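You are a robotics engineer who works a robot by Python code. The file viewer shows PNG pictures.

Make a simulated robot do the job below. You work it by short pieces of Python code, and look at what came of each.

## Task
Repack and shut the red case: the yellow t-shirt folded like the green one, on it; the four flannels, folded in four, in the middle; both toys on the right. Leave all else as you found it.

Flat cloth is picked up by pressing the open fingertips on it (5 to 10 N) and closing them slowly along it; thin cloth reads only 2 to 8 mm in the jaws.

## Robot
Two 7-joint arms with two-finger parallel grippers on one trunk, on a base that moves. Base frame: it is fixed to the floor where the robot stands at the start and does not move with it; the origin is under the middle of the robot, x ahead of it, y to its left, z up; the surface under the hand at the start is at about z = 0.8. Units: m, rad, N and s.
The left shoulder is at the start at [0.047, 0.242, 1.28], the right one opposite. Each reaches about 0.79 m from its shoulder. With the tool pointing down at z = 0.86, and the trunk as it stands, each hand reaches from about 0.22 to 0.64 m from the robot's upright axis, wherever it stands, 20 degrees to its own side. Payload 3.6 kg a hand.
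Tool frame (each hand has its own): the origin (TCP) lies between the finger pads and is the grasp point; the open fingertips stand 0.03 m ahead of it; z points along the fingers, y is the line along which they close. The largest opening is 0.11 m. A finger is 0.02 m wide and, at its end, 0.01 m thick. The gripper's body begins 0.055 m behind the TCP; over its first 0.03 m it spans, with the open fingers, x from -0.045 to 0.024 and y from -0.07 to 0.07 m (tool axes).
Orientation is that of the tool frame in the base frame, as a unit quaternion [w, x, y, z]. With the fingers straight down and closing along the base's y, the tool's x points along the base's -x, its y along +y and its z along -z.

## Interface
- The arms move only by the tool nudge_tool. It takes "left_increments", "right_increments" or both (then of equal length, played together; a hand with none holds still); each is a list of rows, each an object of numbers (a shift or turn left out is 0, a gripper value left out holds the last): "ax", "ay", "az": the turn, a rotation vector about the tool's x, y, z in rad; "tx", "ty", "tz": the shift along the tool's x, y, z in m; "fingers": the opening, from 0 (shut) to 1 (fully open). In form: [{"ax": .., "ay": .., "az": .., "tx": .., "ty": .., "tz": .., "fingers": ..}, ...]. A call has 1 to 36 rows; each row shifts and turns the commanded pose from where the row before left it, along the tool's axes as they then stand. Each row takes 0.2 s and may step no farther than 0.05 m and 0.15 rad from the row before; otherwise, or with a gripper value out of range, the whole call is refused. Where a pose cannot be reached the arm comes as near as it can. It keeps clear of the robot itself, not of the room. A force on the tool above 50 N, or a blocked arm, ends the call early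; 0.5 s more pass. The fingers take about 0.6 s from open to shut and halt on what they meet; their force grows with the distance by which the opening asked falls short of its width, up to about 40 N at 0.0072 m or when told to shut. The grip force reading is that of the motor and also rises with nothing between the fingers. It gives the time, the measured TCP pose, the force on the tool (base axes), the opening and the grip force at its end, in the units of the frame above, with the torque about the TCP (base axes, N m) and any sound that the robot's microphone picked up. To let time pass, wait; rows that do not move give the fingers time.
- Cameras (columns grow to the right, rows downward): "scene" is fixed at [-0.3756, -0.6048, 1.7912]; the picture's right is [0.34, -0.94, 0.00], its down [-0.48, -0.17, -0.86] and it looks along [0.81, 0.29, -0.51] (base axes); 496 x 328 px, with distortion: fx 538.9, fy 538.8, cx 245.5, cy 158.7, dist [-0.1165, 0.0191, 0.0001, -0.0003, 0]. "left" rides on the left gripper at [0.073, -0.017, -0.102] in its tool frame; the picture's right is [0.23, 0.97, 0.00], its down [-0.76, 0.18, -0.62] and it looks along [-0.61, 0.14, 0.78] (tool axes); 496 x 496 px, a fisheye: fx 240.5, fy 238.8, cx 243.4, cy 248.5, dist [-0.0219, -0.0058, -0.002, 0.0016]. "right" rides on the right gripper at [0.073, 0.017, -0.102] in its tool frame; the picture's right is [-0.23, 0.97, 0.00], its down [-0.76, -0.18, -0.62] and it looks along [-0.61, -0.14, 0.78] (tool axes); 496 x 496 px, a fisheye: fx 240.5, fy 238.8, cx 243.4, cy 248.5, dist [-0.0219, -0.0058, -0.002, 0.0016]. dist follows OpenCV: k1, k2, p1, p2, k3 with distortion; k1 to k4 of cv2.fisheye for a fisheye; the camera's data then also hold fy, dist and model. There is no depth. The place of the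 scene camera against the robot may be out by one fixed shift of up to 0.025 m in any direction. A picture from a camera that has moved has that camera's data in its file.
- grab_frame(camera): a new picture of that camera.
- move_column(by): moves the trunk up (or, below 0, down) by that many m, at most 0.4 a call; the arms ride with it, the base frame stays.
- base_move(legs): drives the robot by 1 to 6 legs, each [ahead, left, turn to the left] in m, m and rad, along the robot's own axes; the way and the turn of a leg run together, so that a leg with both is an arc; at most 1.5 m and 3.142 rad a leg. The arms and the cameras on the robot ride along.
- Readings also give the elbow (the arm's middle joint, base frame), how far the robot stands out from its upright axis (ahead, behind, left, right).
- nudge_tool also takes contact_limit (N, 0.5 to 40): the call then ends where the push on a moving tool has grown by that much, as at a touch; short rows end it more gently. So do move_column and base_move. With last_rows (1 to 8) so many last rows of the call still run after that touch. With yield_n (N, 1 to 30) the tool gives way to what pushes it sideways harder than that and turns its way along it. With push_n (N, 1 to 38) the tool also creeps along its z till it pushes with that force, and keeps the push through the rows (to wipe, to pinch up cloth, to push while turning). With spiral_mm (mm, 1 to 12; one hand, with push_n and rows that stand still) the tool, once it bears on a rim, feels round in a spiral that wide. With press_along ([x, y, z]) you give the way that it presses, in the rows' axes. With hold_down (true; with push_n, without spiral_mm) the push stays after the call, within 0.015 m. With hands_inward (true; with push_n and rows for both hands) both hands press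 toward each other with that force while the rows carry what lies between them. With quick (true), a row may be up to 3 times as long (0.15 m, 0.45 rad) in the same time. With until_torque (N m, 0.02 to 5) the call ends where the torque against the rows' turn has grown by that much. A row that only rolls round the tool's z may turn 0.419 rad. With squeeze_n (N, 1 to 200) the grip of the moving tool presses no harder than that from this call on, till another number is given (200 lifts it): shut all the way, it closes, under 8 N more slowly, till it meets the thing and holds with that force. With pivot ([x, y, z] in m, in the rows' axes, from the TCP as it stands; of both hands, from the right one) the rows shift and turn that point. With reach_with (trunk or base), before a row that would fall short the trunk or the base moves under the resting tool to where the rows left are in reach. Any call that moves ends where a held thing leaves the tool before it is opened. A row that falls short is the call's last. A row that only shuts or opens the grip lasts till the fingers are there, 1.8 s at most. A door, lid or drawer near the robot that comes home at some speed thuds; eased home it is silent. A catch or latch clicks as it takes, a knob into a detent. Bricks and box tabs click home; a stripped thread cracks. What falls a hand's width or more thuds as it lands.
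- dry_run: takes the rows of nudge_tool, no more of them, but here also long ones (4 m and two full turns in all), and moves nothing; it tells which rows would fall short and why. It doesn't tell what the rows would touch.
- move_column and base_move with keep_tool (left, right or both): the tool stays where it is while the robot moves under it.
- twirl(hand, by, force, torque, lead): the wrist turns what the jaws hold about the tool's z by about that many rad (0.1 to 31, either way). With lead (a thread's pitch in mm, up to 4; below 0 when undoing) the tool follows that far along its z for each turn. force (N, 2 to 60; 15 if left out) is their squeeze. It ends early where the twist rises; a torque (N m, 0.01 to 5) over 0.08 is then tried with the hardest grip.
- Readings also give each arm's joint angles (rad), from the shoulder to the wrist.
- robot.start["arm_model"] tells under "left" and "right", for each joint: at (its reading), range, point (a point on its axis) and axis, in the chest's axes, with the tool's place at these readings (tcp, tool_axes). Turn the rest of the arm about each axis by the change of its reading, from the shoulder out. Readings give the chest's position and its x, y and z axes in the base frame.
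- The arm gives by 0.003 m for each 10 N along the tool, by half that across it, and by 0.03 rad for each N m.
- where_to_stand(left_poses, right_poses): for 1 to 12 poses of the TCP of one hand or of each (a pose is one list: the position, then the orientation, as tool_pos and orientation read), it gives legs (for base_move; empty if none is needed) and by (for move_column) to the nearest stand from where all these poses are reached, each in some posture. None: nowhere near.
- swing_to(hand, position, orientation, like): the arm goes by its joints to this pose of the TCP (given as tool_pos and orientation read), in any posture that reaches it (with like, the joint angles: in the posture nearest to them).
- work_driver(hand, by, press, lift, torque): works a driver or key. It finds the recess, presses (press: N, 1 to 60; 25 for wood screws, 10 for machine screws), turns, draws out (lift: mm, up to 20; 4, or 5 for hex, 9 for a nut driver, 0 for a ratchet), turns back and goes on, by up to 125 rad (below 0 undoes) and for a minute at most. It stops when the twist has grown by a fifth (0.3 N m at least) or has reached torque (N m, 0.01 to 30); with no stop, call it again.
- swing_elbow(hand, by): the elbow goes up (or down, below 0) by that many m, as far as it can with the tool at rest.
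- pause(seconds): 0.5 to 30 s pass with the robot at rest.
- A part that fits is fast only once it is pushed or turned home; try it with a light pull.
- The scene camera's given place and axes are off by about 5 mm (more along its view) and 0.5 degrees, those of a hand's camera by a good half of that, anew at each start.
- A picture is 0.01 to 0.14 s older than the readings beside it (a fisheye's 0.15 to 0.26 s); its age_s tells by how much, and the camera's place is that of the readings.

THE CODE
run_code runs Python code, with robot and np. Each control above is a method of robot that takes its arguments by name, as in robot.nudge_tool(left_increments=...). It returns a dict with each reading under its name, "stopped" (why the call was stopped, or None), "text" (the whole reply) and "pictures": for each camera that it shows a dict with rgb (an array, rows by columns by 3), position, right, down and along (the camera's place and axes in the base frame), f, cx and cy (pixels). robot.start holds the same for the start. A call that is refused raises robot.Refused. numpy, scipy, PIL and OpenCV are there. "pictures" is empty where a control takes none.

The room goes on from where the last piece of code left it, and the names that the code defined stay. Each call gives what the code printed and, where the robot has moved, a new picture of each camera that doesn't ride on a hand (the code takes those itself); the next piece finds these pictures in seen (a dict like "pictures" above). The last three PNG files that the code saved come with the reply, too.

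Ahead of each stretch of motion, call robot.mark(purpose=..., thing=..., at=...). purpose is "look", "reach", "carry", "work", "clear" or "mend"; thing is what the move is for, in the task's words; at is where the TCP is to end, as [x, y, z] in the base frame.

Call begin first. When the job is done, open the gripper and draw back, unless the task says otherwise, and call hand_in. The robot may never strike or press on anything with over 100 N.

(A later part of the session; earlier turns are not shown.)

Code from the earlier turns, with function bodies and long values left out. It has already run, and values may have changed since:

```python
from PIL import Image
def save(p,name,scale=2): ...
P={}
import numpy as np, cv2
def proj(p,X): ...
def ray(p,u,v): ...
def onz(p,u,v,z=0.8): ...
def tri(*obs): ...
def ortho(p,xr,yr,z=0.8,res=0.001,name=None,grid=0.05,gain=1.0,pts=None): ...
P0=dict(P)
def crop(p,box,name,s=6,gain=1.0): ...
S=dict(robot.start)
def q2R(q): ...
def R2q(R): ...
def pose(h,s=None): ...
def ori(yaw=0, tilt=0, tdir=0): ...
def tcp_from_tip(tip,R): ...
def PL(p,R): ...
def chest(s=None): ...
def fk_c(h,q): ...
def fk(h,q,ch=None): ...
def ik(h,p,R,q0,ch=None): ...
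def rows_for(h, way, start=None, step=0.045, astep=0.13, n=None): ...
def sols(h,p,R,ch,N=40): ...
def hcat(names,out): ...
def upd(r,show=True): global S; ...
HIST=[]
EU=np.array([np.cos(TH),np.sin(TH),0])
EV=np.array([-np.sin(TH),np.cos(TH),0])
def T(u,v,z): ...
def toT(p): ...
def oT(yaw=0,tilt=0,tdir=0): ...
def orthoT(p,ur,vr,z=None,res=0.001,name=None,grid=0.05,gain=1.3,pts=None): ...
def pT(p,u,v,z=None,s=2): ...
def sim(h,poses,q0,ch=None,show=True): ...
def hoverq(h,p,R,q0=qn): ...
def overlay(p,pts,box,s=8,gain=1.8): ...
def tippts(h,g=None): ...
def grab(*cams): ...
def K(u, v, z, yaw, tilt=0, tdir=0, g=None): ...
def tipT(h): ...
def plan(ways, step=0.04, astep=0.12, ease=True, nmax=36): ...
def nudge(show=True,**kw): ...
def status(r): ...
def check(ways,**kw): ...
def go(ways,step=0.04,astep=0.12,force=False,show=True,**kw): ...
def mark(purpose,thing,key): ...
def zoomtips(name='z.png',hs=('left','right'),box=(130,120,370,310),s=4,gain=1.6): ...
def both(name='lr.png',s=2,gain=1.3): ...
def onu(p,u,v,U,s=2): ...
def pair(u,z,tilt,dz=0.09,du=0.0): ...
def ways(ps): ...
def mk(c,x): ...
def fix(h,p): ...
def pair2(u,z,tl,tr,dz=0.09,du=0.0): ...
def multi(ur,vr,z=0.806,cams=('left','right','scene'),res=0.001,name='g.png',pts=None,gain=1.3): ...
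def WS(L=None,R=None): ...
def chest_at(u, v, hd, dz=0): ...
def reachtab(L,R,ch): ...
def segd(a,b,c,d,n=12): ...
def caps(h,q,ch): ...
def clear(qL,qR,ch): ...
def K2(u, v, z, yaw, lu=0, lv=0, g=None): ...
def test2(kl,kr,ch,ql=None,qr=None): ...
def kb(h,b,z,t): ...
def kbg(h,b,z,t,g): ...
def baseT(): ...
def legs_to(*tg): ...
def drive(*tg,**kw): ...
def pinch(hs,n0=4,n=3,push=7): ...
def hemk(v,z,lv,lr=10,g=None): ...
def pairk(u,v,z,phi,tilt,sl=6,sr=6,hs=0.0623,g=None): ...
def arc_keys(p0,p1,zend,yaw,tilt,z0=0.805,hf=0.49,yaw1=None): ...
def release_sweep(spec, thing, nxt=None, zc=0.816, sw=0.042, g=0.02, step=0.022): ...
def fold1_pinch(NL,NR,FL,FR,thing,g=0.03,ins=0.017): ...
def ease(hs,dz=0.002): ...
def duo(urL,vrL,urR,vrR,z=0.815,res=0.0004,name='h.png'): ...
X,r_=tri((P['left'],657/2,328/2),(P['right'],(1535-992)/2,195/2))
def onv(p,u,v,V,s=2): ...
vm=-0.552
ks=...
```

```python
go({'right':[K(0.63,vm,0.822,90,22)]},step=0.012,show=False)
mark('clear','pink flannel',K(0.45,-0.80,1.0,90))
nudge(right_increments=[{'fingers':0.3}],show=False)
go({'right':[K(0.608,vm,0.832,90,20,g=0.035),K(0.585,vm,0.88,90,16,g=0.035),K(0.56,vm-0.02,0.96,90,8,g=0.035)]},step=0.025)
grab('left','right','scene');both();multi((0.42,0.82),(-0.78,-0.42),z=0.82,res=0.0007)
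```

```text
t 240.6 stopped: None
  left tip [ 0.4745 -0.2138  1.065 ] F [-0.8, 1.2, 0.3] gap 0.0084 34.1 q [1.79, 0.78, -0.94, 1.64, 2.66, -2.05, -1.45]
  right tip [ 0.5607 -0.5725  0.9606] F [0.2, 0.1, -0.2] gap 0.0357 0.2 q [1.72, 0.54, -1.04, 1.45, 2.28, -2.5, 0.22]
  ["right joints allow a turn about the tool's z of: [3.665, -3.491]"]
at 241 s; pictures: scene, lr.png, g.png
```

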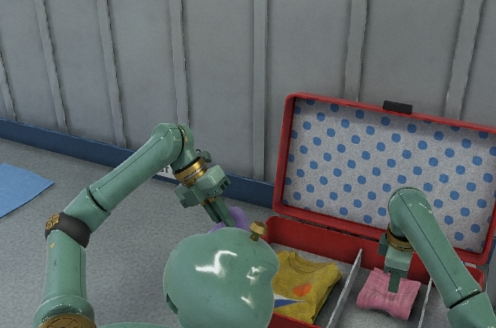

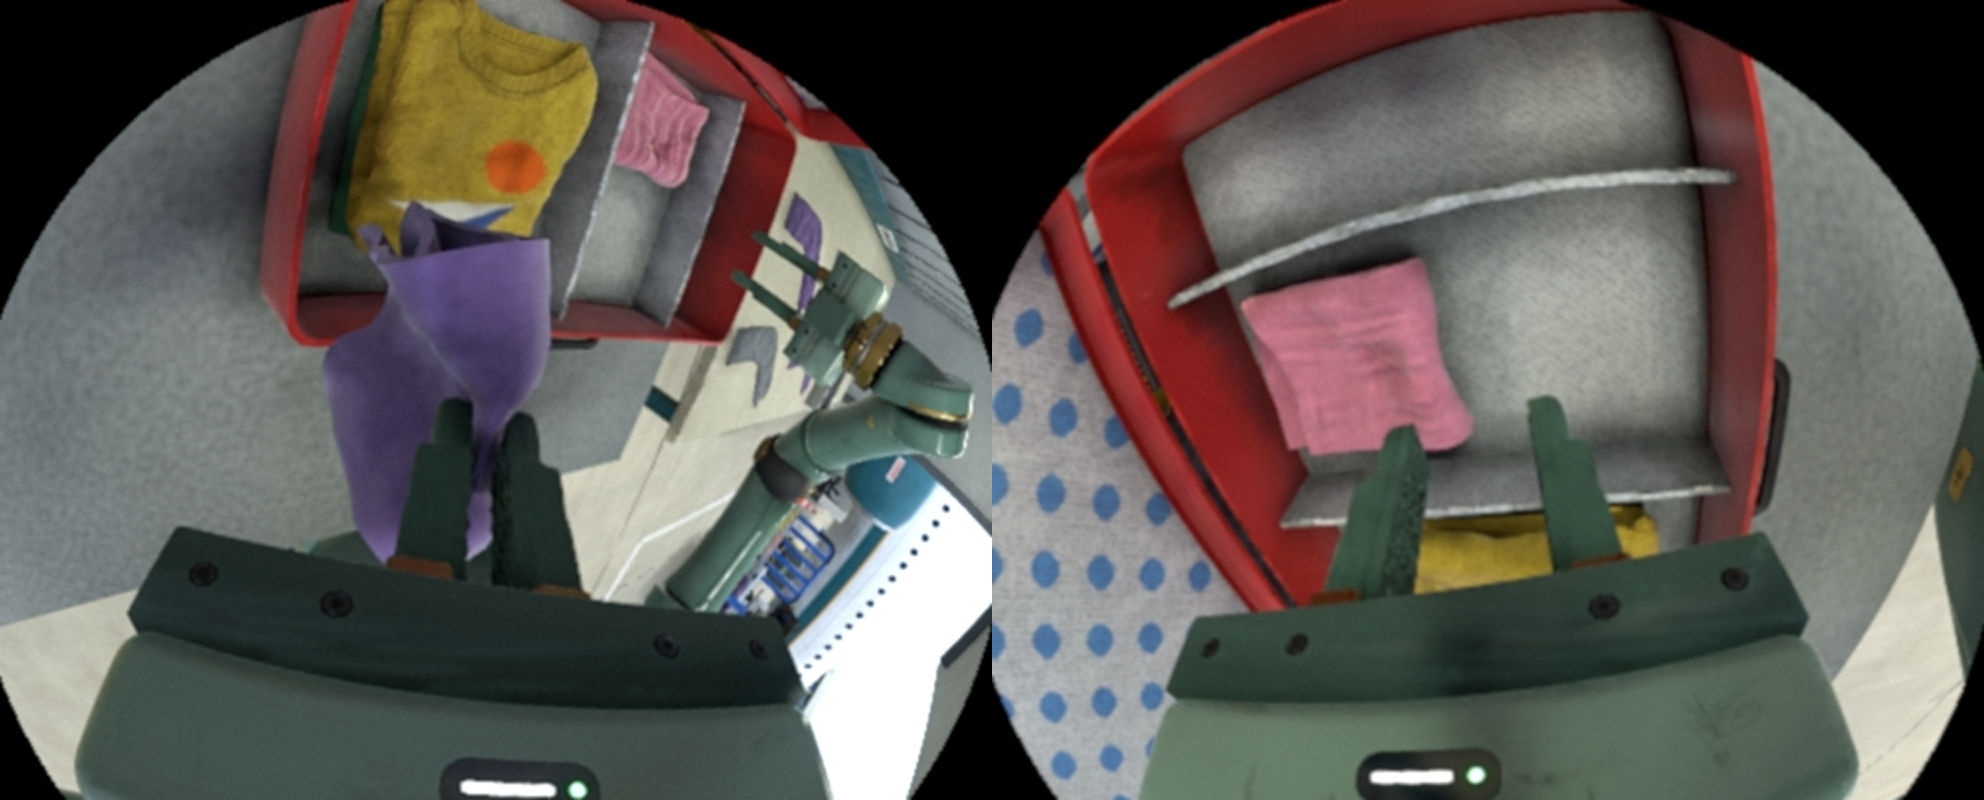

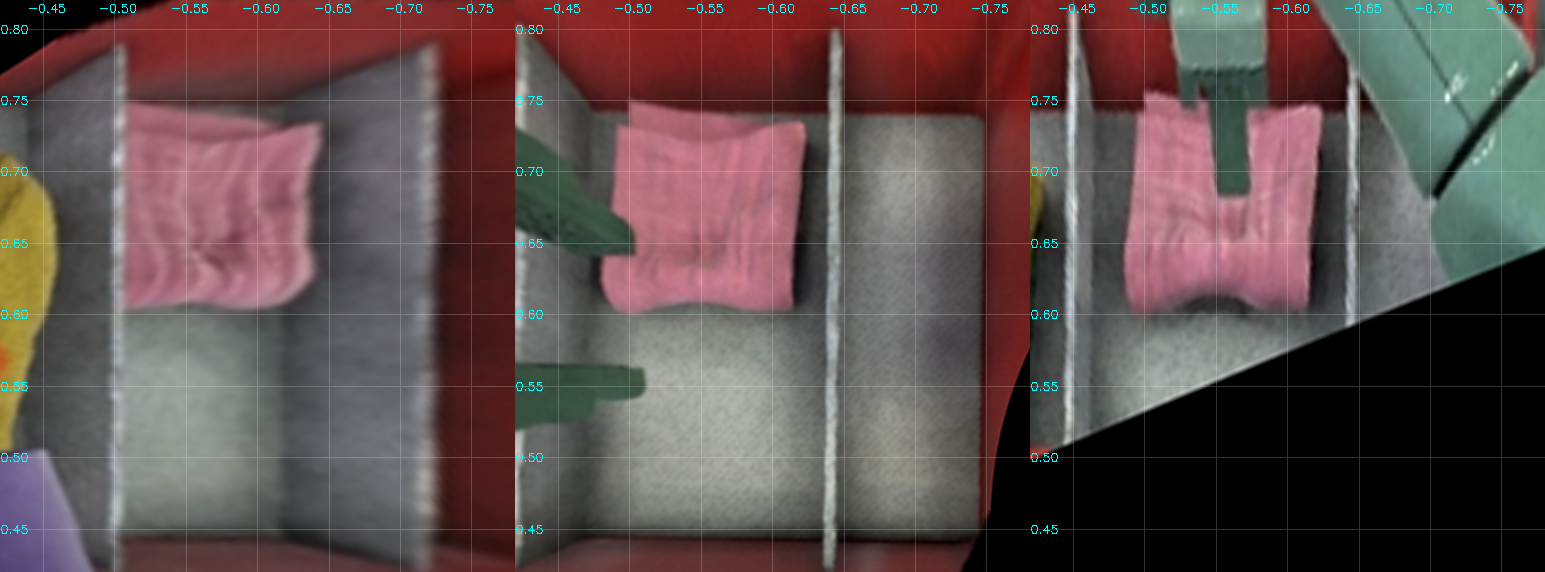

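```python
def planeU(p,U,vr,zr,res=0.0005,gain=2.2):
    vs=np.arange(vr[1],vr[0],-res);zs=np.arange(zr[1],zr[0],-res)
    ZZ,VV=np.meshgrid(zs,vs,indexing='ij')
    X=U*EU+VV[...,None]*EV+ZZ[...,None]*np.array([0,0,1.])
    uv=proj(p,X).astype(np.float32)
    im=cv2.remap(p['rgb'].astype(np.uint8),uv[...,0],uv[...,1],cv2.INTER_CUBIC)
    im=np.clip(im.astype(float)*gain,0,255).astype(np.uint8)
    for v in np.arange(np.ceil(vr[0]*20)/20,vr[1],0.05): cv2.putText(im,'%.2f'%v,(int((vr[1]-v)/res)-16,12),0,0.4,(0,255,255),1)
    cv2.putText(im,str(toT(p['position']).round(2)),(5,im.shape[0]-5),0,0.5,(255,255,0),1)
    return im
cands=[p for c,p in HIST if c=='right' and toT(p['position'])[1]<-0.38][-7:]+[P['scene'],P0['scene']]
Image.fromarray(np.vstack([planeU(p,0.765,(-0.8,-0.17),(0.86,0.92),0.0004) for p in cands])).save('a.png')
```

```text
at 241 s; pictures: a.png
```

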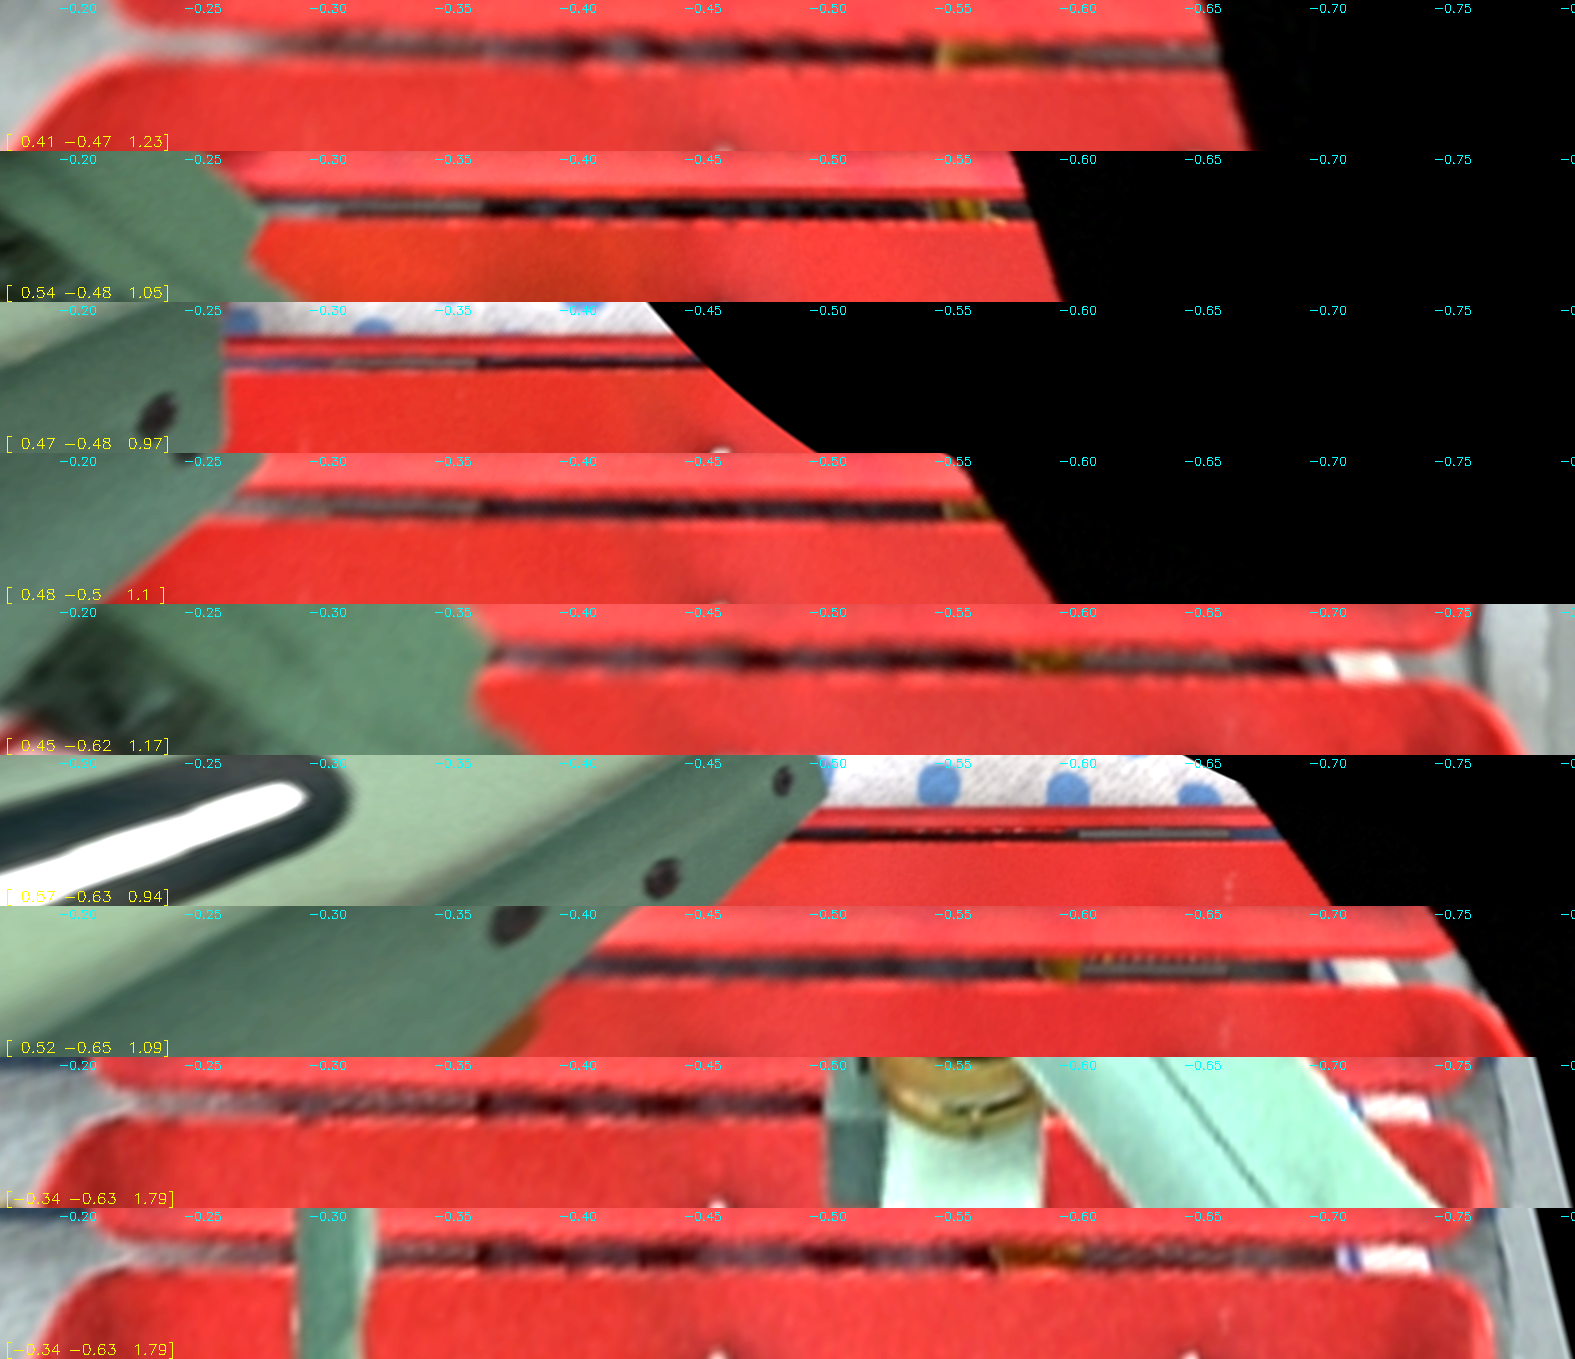

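```python
un=0.521
kl=[K(0.51,-0.42,1.045,-180,35,-90),K(un,-0.575,0.975,-180,38,-90),K(un,-0.62,0.928,-180,40,-90)]
kr=[K(0.47,-0.72,1.0,90,0,g=0.03),K(0.38,-0.80,1.02,90,0,g=0.03),K(0.36,-0.81,1.02,90,0,g=0.03)]
kl2=[K(un,-0.59,0.912,-180,36,-90),K(un,-0.555,0.88,-180,31,-90),K(un,-0.533,0.85,-180,25,-90),K(un,-0.523,0.826,-180,21,-90)]
w={'left':kl+kl2,'right':kr+[kr[-1]]*4}
check(w,step=0.022)
```

```text
28 rows: every row is in reach
at 241 s; pictures: scene
```

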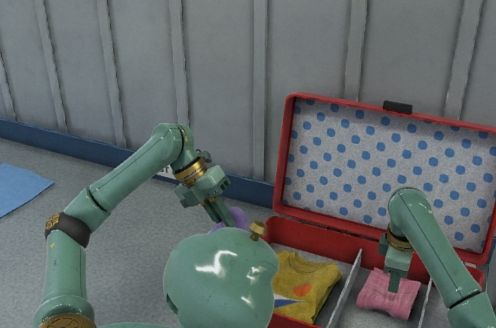

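```python
mark('carry','purple flannel',kl2[-1])
go(w,step=0.022)
grab('left','right','scene');both();multi((0.40,0.80),(-0.78,-0.42),z=0.82,res=0.0007)
```

```text
t 247.1 stopped: None
  left tip [ 0.5202 -0.5228  0.8262] F [-0.2, 1.2, 2.5] gap 0.0084 33.5 q [1.57, -0.18, -1.25, 0.92, 1.84, -1.64, -1.62]
  right tip [ 0.3605 -0.8106  1.02  ] F [0.2, 0.0, 0.0] gap 0.0297 0.0 q [2.65, 1.41, -1.93, 1.89, 2.86, -2.55, -0.05]
  ["left joints allow a turn about the tool's z of: [1.396, -5.061]", "right joints allow a turn about the tool's z of: [3.142, -2.967]"]
at 247 s; pictures: scene, lr.png, g.png
```

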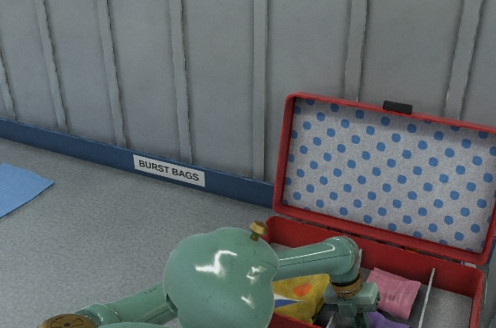

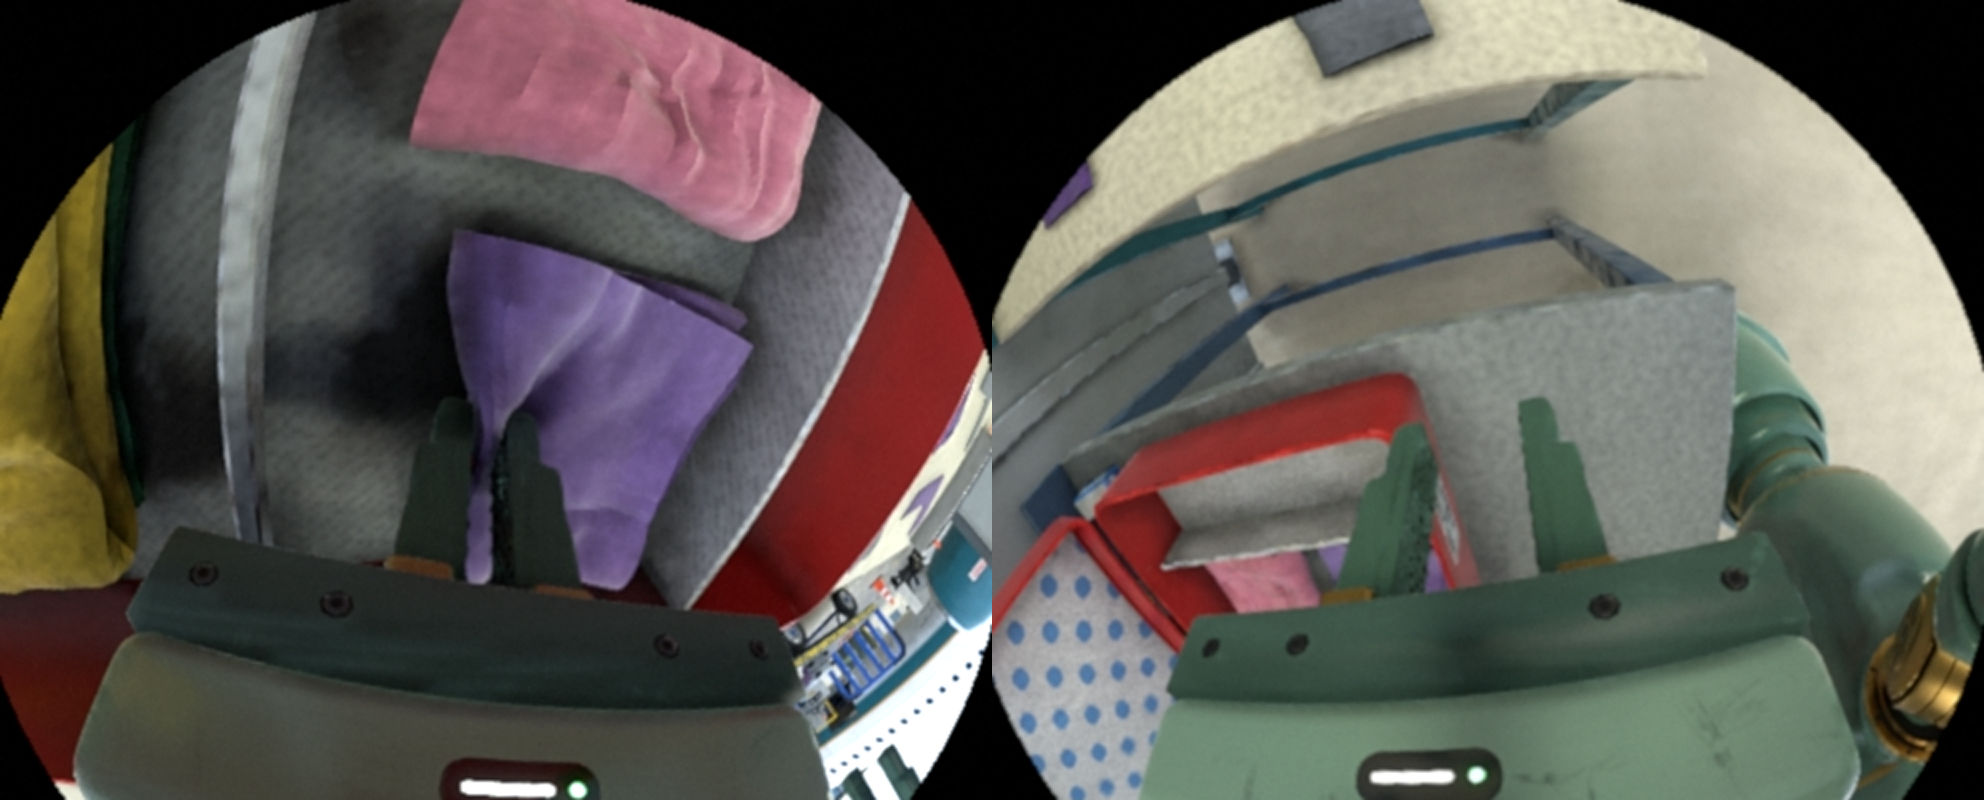

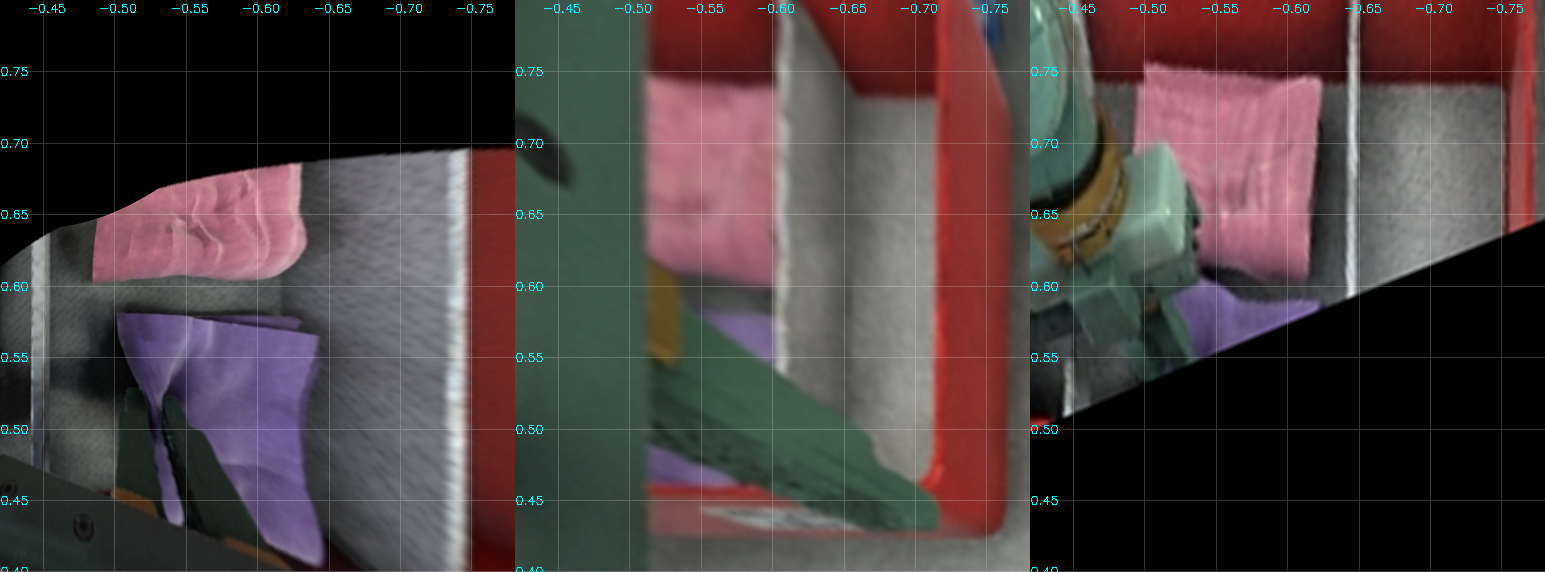

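```python
crop(P['right'],(10,200,90,290),'a.png',10,2.2)
go({'left':[K(un+0.007,-0.51,0.828,-180,19,-90)]},step=0.012,show=False)
mark('clear','purple flannel',K(0.5,-0.3,1.0,-135))
nudge(left_increments=[{'fingers':0.28}],show=False)
go({'left':[K(un+0.007,-0.497,0.838,-180,15,-90,g=0.031),K(un+0.007,-0.488,0.89,-180,12,-90,g=0.031),K(0.52,-0.47,0.96,-170,8,-90,g=0.031)]},step=0.025)
grab('left','scene');multi((0.40,0.80),(-0.72,-0.2),z=0.82,res=0.0007,cams=('left','scene'));save(P['left'],'left.png')
```

```text
t 250.7 stopped: None
  left tip [ 0.52   -0.4697  0.9596] F [-0.2, 0.6, 0.4] gap 0.0303 0.1 q [1.9, -0.18, -1.26, 0.88, 2.23, -2.13, -1.17]
  right tip [ 0.3606 -0.8105  1.0199] F [0.3, -0.1, 0.0] gap 0.0297 0.1 q [2.65, 1.41, -1.93, 1.89, 2.86, -2.55, -0.05]
  ["left joints allow a turn about the tool's z of: [2.094, -4.538]"]
at 251 s; pictures: scene, a.png, g.png, left.png
```

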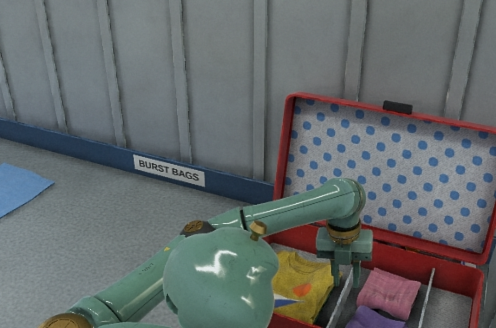

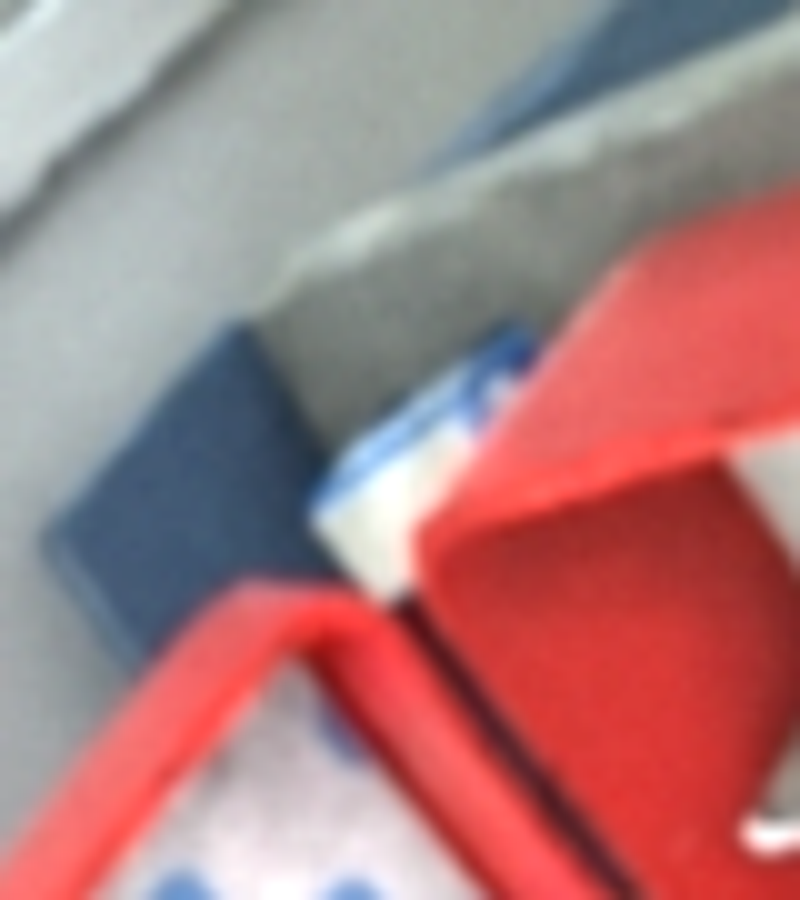

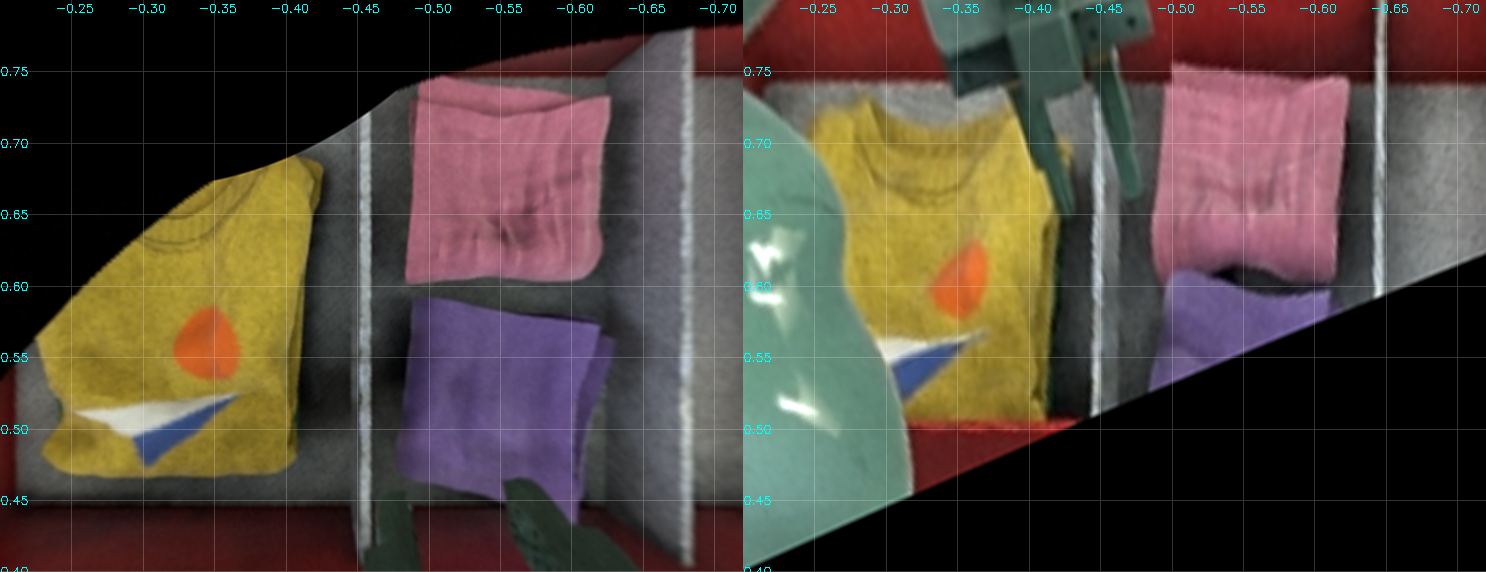

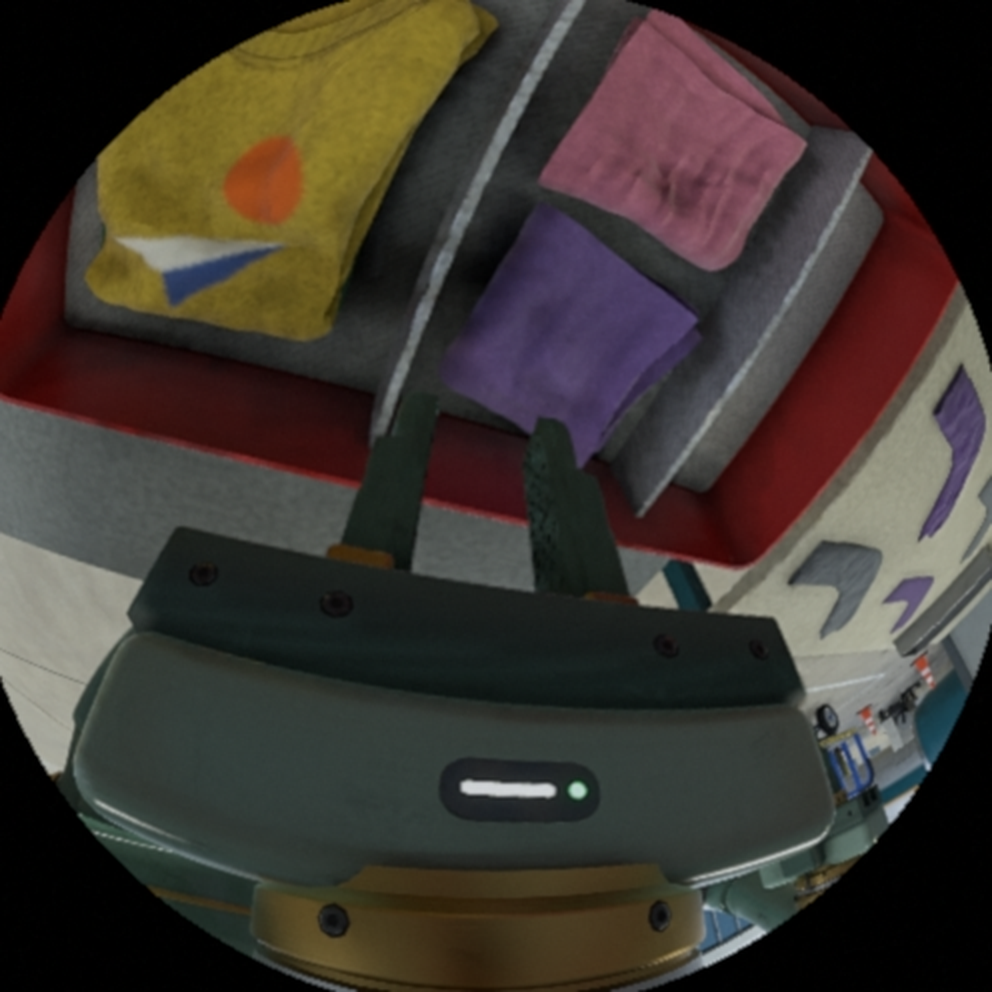

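```python
mark('reach','blue flannel',K(0.53,0.83,0.806,-95))
go({'left':[K(0.51,-0.34,0.97,-125,g=0.03),K(0.53,-0.25,0.96,-95,g=0.03)],'right':[K(0.44,-0.66,0.99,88,g=0.03),K(0.52,-0.485,0.96,85,g=0.03)]},step=0.04,show=False)
drive((-0.065,0.715,0))
grab('left','right');both();multi((0.42,0.85),(0.5,0.93),z=0.805,cams=('left','right'),res=0.0005)
```

```text
t 259.6 stopped: None
  left tip [0.4999 0.8359 0.9607] F [0.2, 0.3, 0.5] gap 0.0303 0.0 q [2.11, 0.41, -1.66, 1.37, 2.49, -2.01, -0.02]
  right tip [0.4969 0.6017 0.9596] F [0.0, -0.1, 0.3] gap 0.0297 0.1 q [2.21, 0.4, -1.81, 1.43, 2.52, -1.87, 0.08]
  base [-0.083  0.704  1.891]
at 260 s; pictures: scene, lr.png, g.png
```

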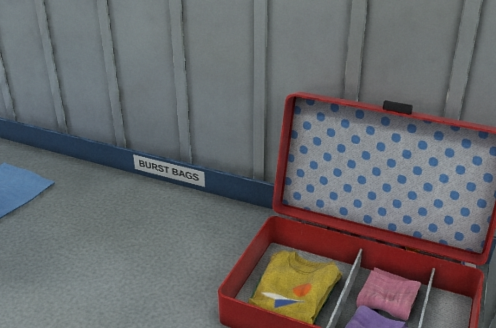

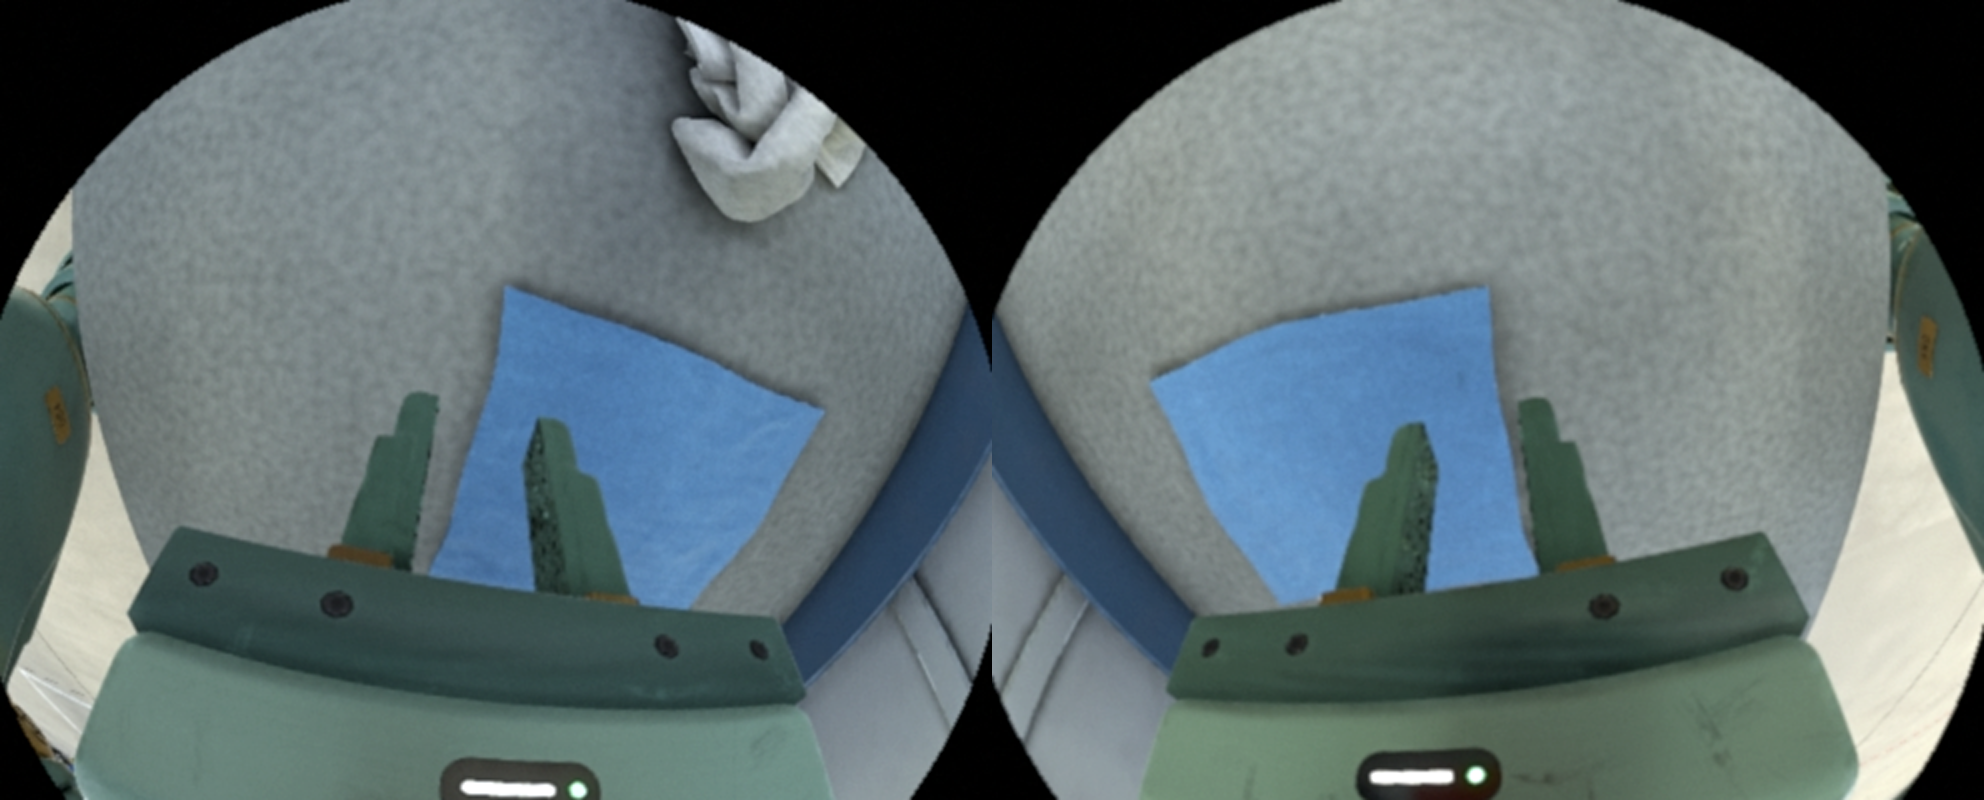

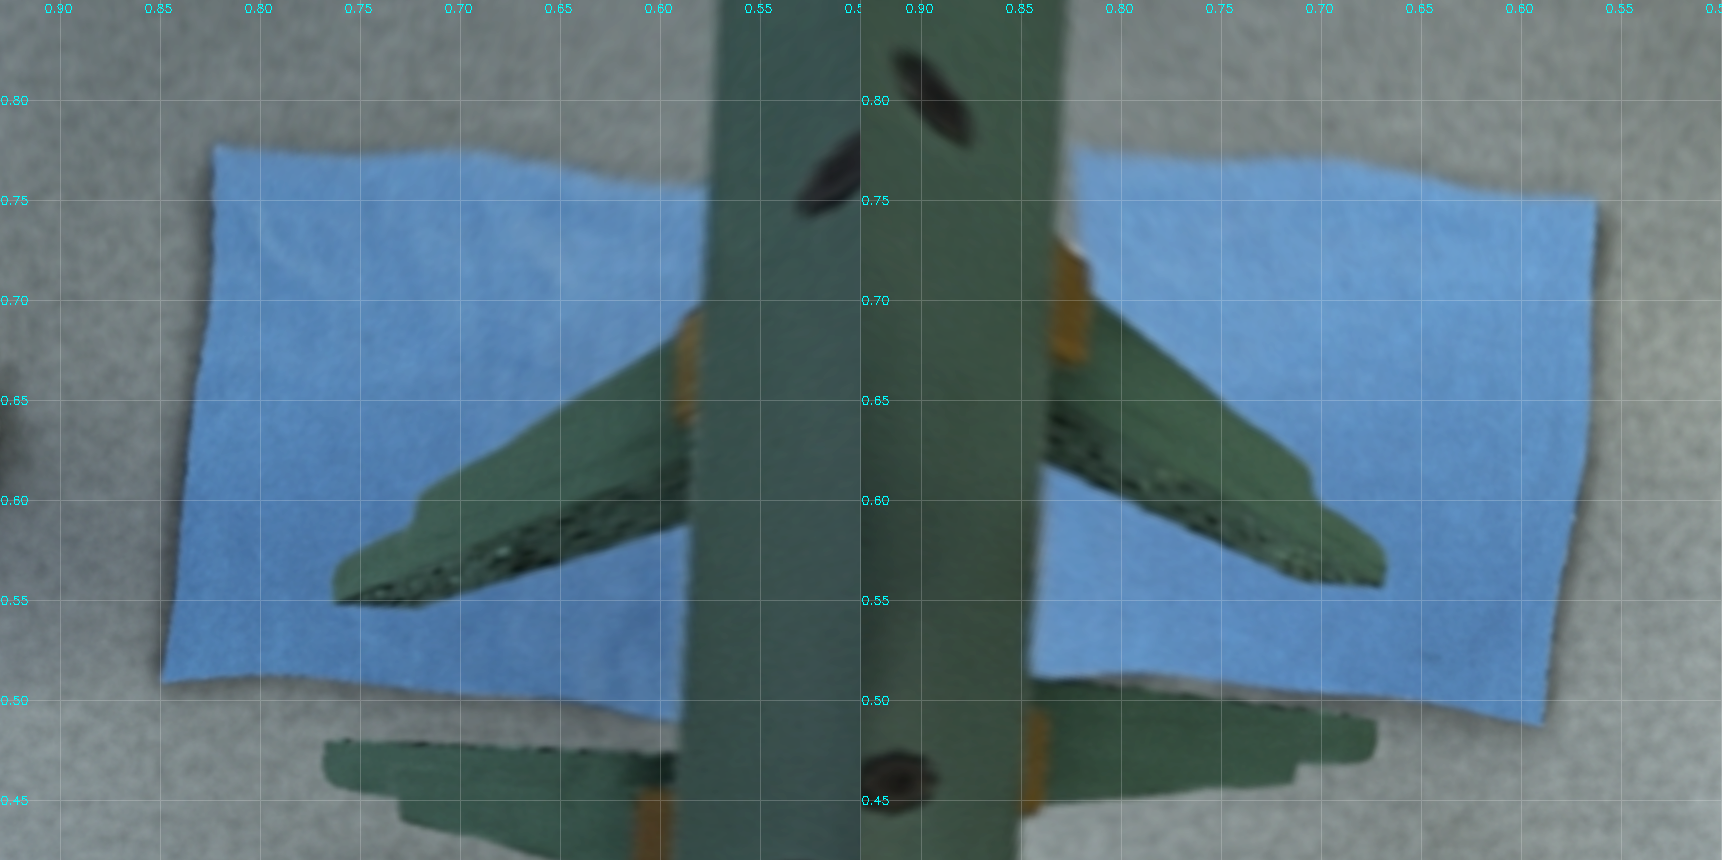

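```python
def fold1_pinch(NL,NR,FL,FR,thing,g=0.03,ins=0.017,ovl=0.005,ovr=0.002):
    NL,NR,FL,FR=[np.array(x,float) for x in (NL,NR,FL,FR)]
    d=(FL-NL)+(FR-NR);d/=np.linalg.norm(d);n=np.array([-d[1],d[0]]);yw=np.degrees(np.arctan2(d[1],d[0]))
    gl=NL+d*(ovl+g/2)-n*ins;gr=NR+d*(ovr+g/2)+n*ins
    kL=K(gl[0],gl[1],0.8065,-90+yw,g=g);kR=K(gr[0],gr[1],0.8055,90+yw,g=g)
    mark('reach',thing,kL)
    go({'left':[K(gl[0],gl[1],0.835,-90+yw,g=g),kL],'right':[K(gr[0],gr[1],0.835,90+yw,g=g),kR]},step=0.03,show=False)
    robot.mark(purpose='work',thing=thing,at=S['left_tool_pos'])
    pinch(['left','right'],n0=3,n=4,push=6)
    el=FL-d*0.044-n*ins;er=FR-d*0.044+n*ins
    return gl,gr,el,er,yw
gl,gr,el,er,yw=fold1_pinch((0.509,0.85),(0.488,0.589),(0.777,0.823),(0.750,0.562),'blue flannel')
grab('left','right');zoomtips()
```

```text
t 266.1 stopped: None
  left tip [0.5267 0.8311 0.8076] F [0.1, -1.5, 5.9] gap 0.0039 40.1 q [1.78, 0.35, -1.64, 1.27, 2.09, -1.77, -0.24]
  right tip [0.5064 0.6054 0.8058] F [0.7, 1.8, 5.2] gap 0.0036 40.0 q [1.9, 0.39, -1.83, 1.42, 2.14, -1.6, 0.04]
  ["left joints allow a turn about the tool's z of: [2.967, -3.665]", "right joints allow a turn about the tool's z of: [3.316, -3.316]"]
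at 266 s; pictures: scene, z.png
```

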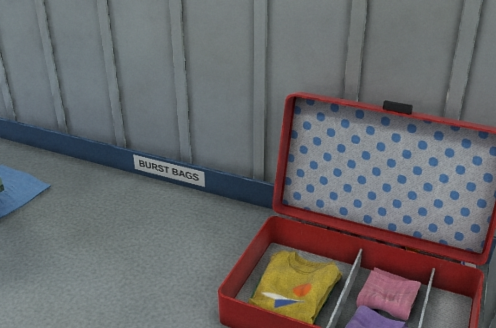

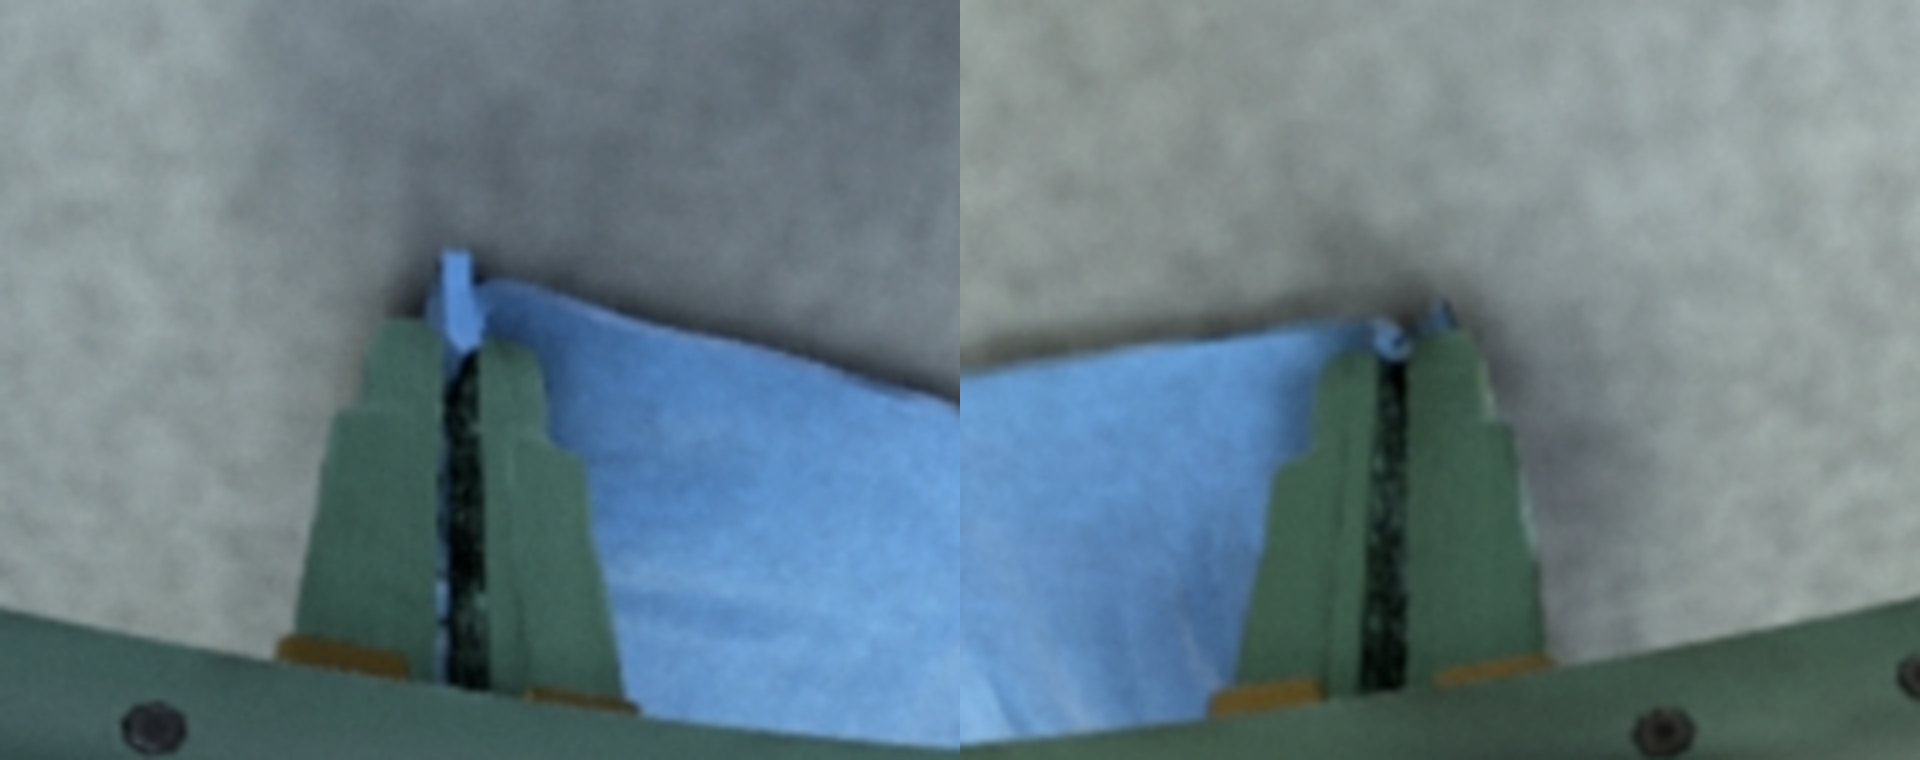

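```python
w={'left':[K(0.515,0.831,0.82,-95),K(0.40,0.828,0.822,-92),K(0.278,0.82,0.822,-90)],'right':[K(0.496,0.605,0.818,85),K(0.39,0.602,0.82,88),K(0.278,0.594,0.82,90)]}
mark('carry','blue flannel',w['left'][-1])
go(w,step=0.025)
grab('left','right');both();multi((0.22,0.6),(0.52,0.92),z=0.805,cams=('left','right'),res=0.0005)
```

```text
t 268.9 stopped: None
  left tip [0.2775 0.8199 0.8202] F [0.1, -3.1, 0.4] gap 0.0039 39.9 q [1.92, 0.59, -1.8, 2.35, 2.0, -1.66, 0.66]
  right tip [0.2774 0.5943 0.8177] F [0.4, 3.3, 0.0] gap 0.0033 40.1 q [2.04, 0.59, -1.93, 2.38, 1.96, -1.52, 0.67]
  ["left joints allow a turn about the tool's z of: [4.189, -2.793]", "right joints allow a turn about the tool's z of: [2.793, -4.363]"]
at 269 s; pictures: scene, lr.png, g.png
```

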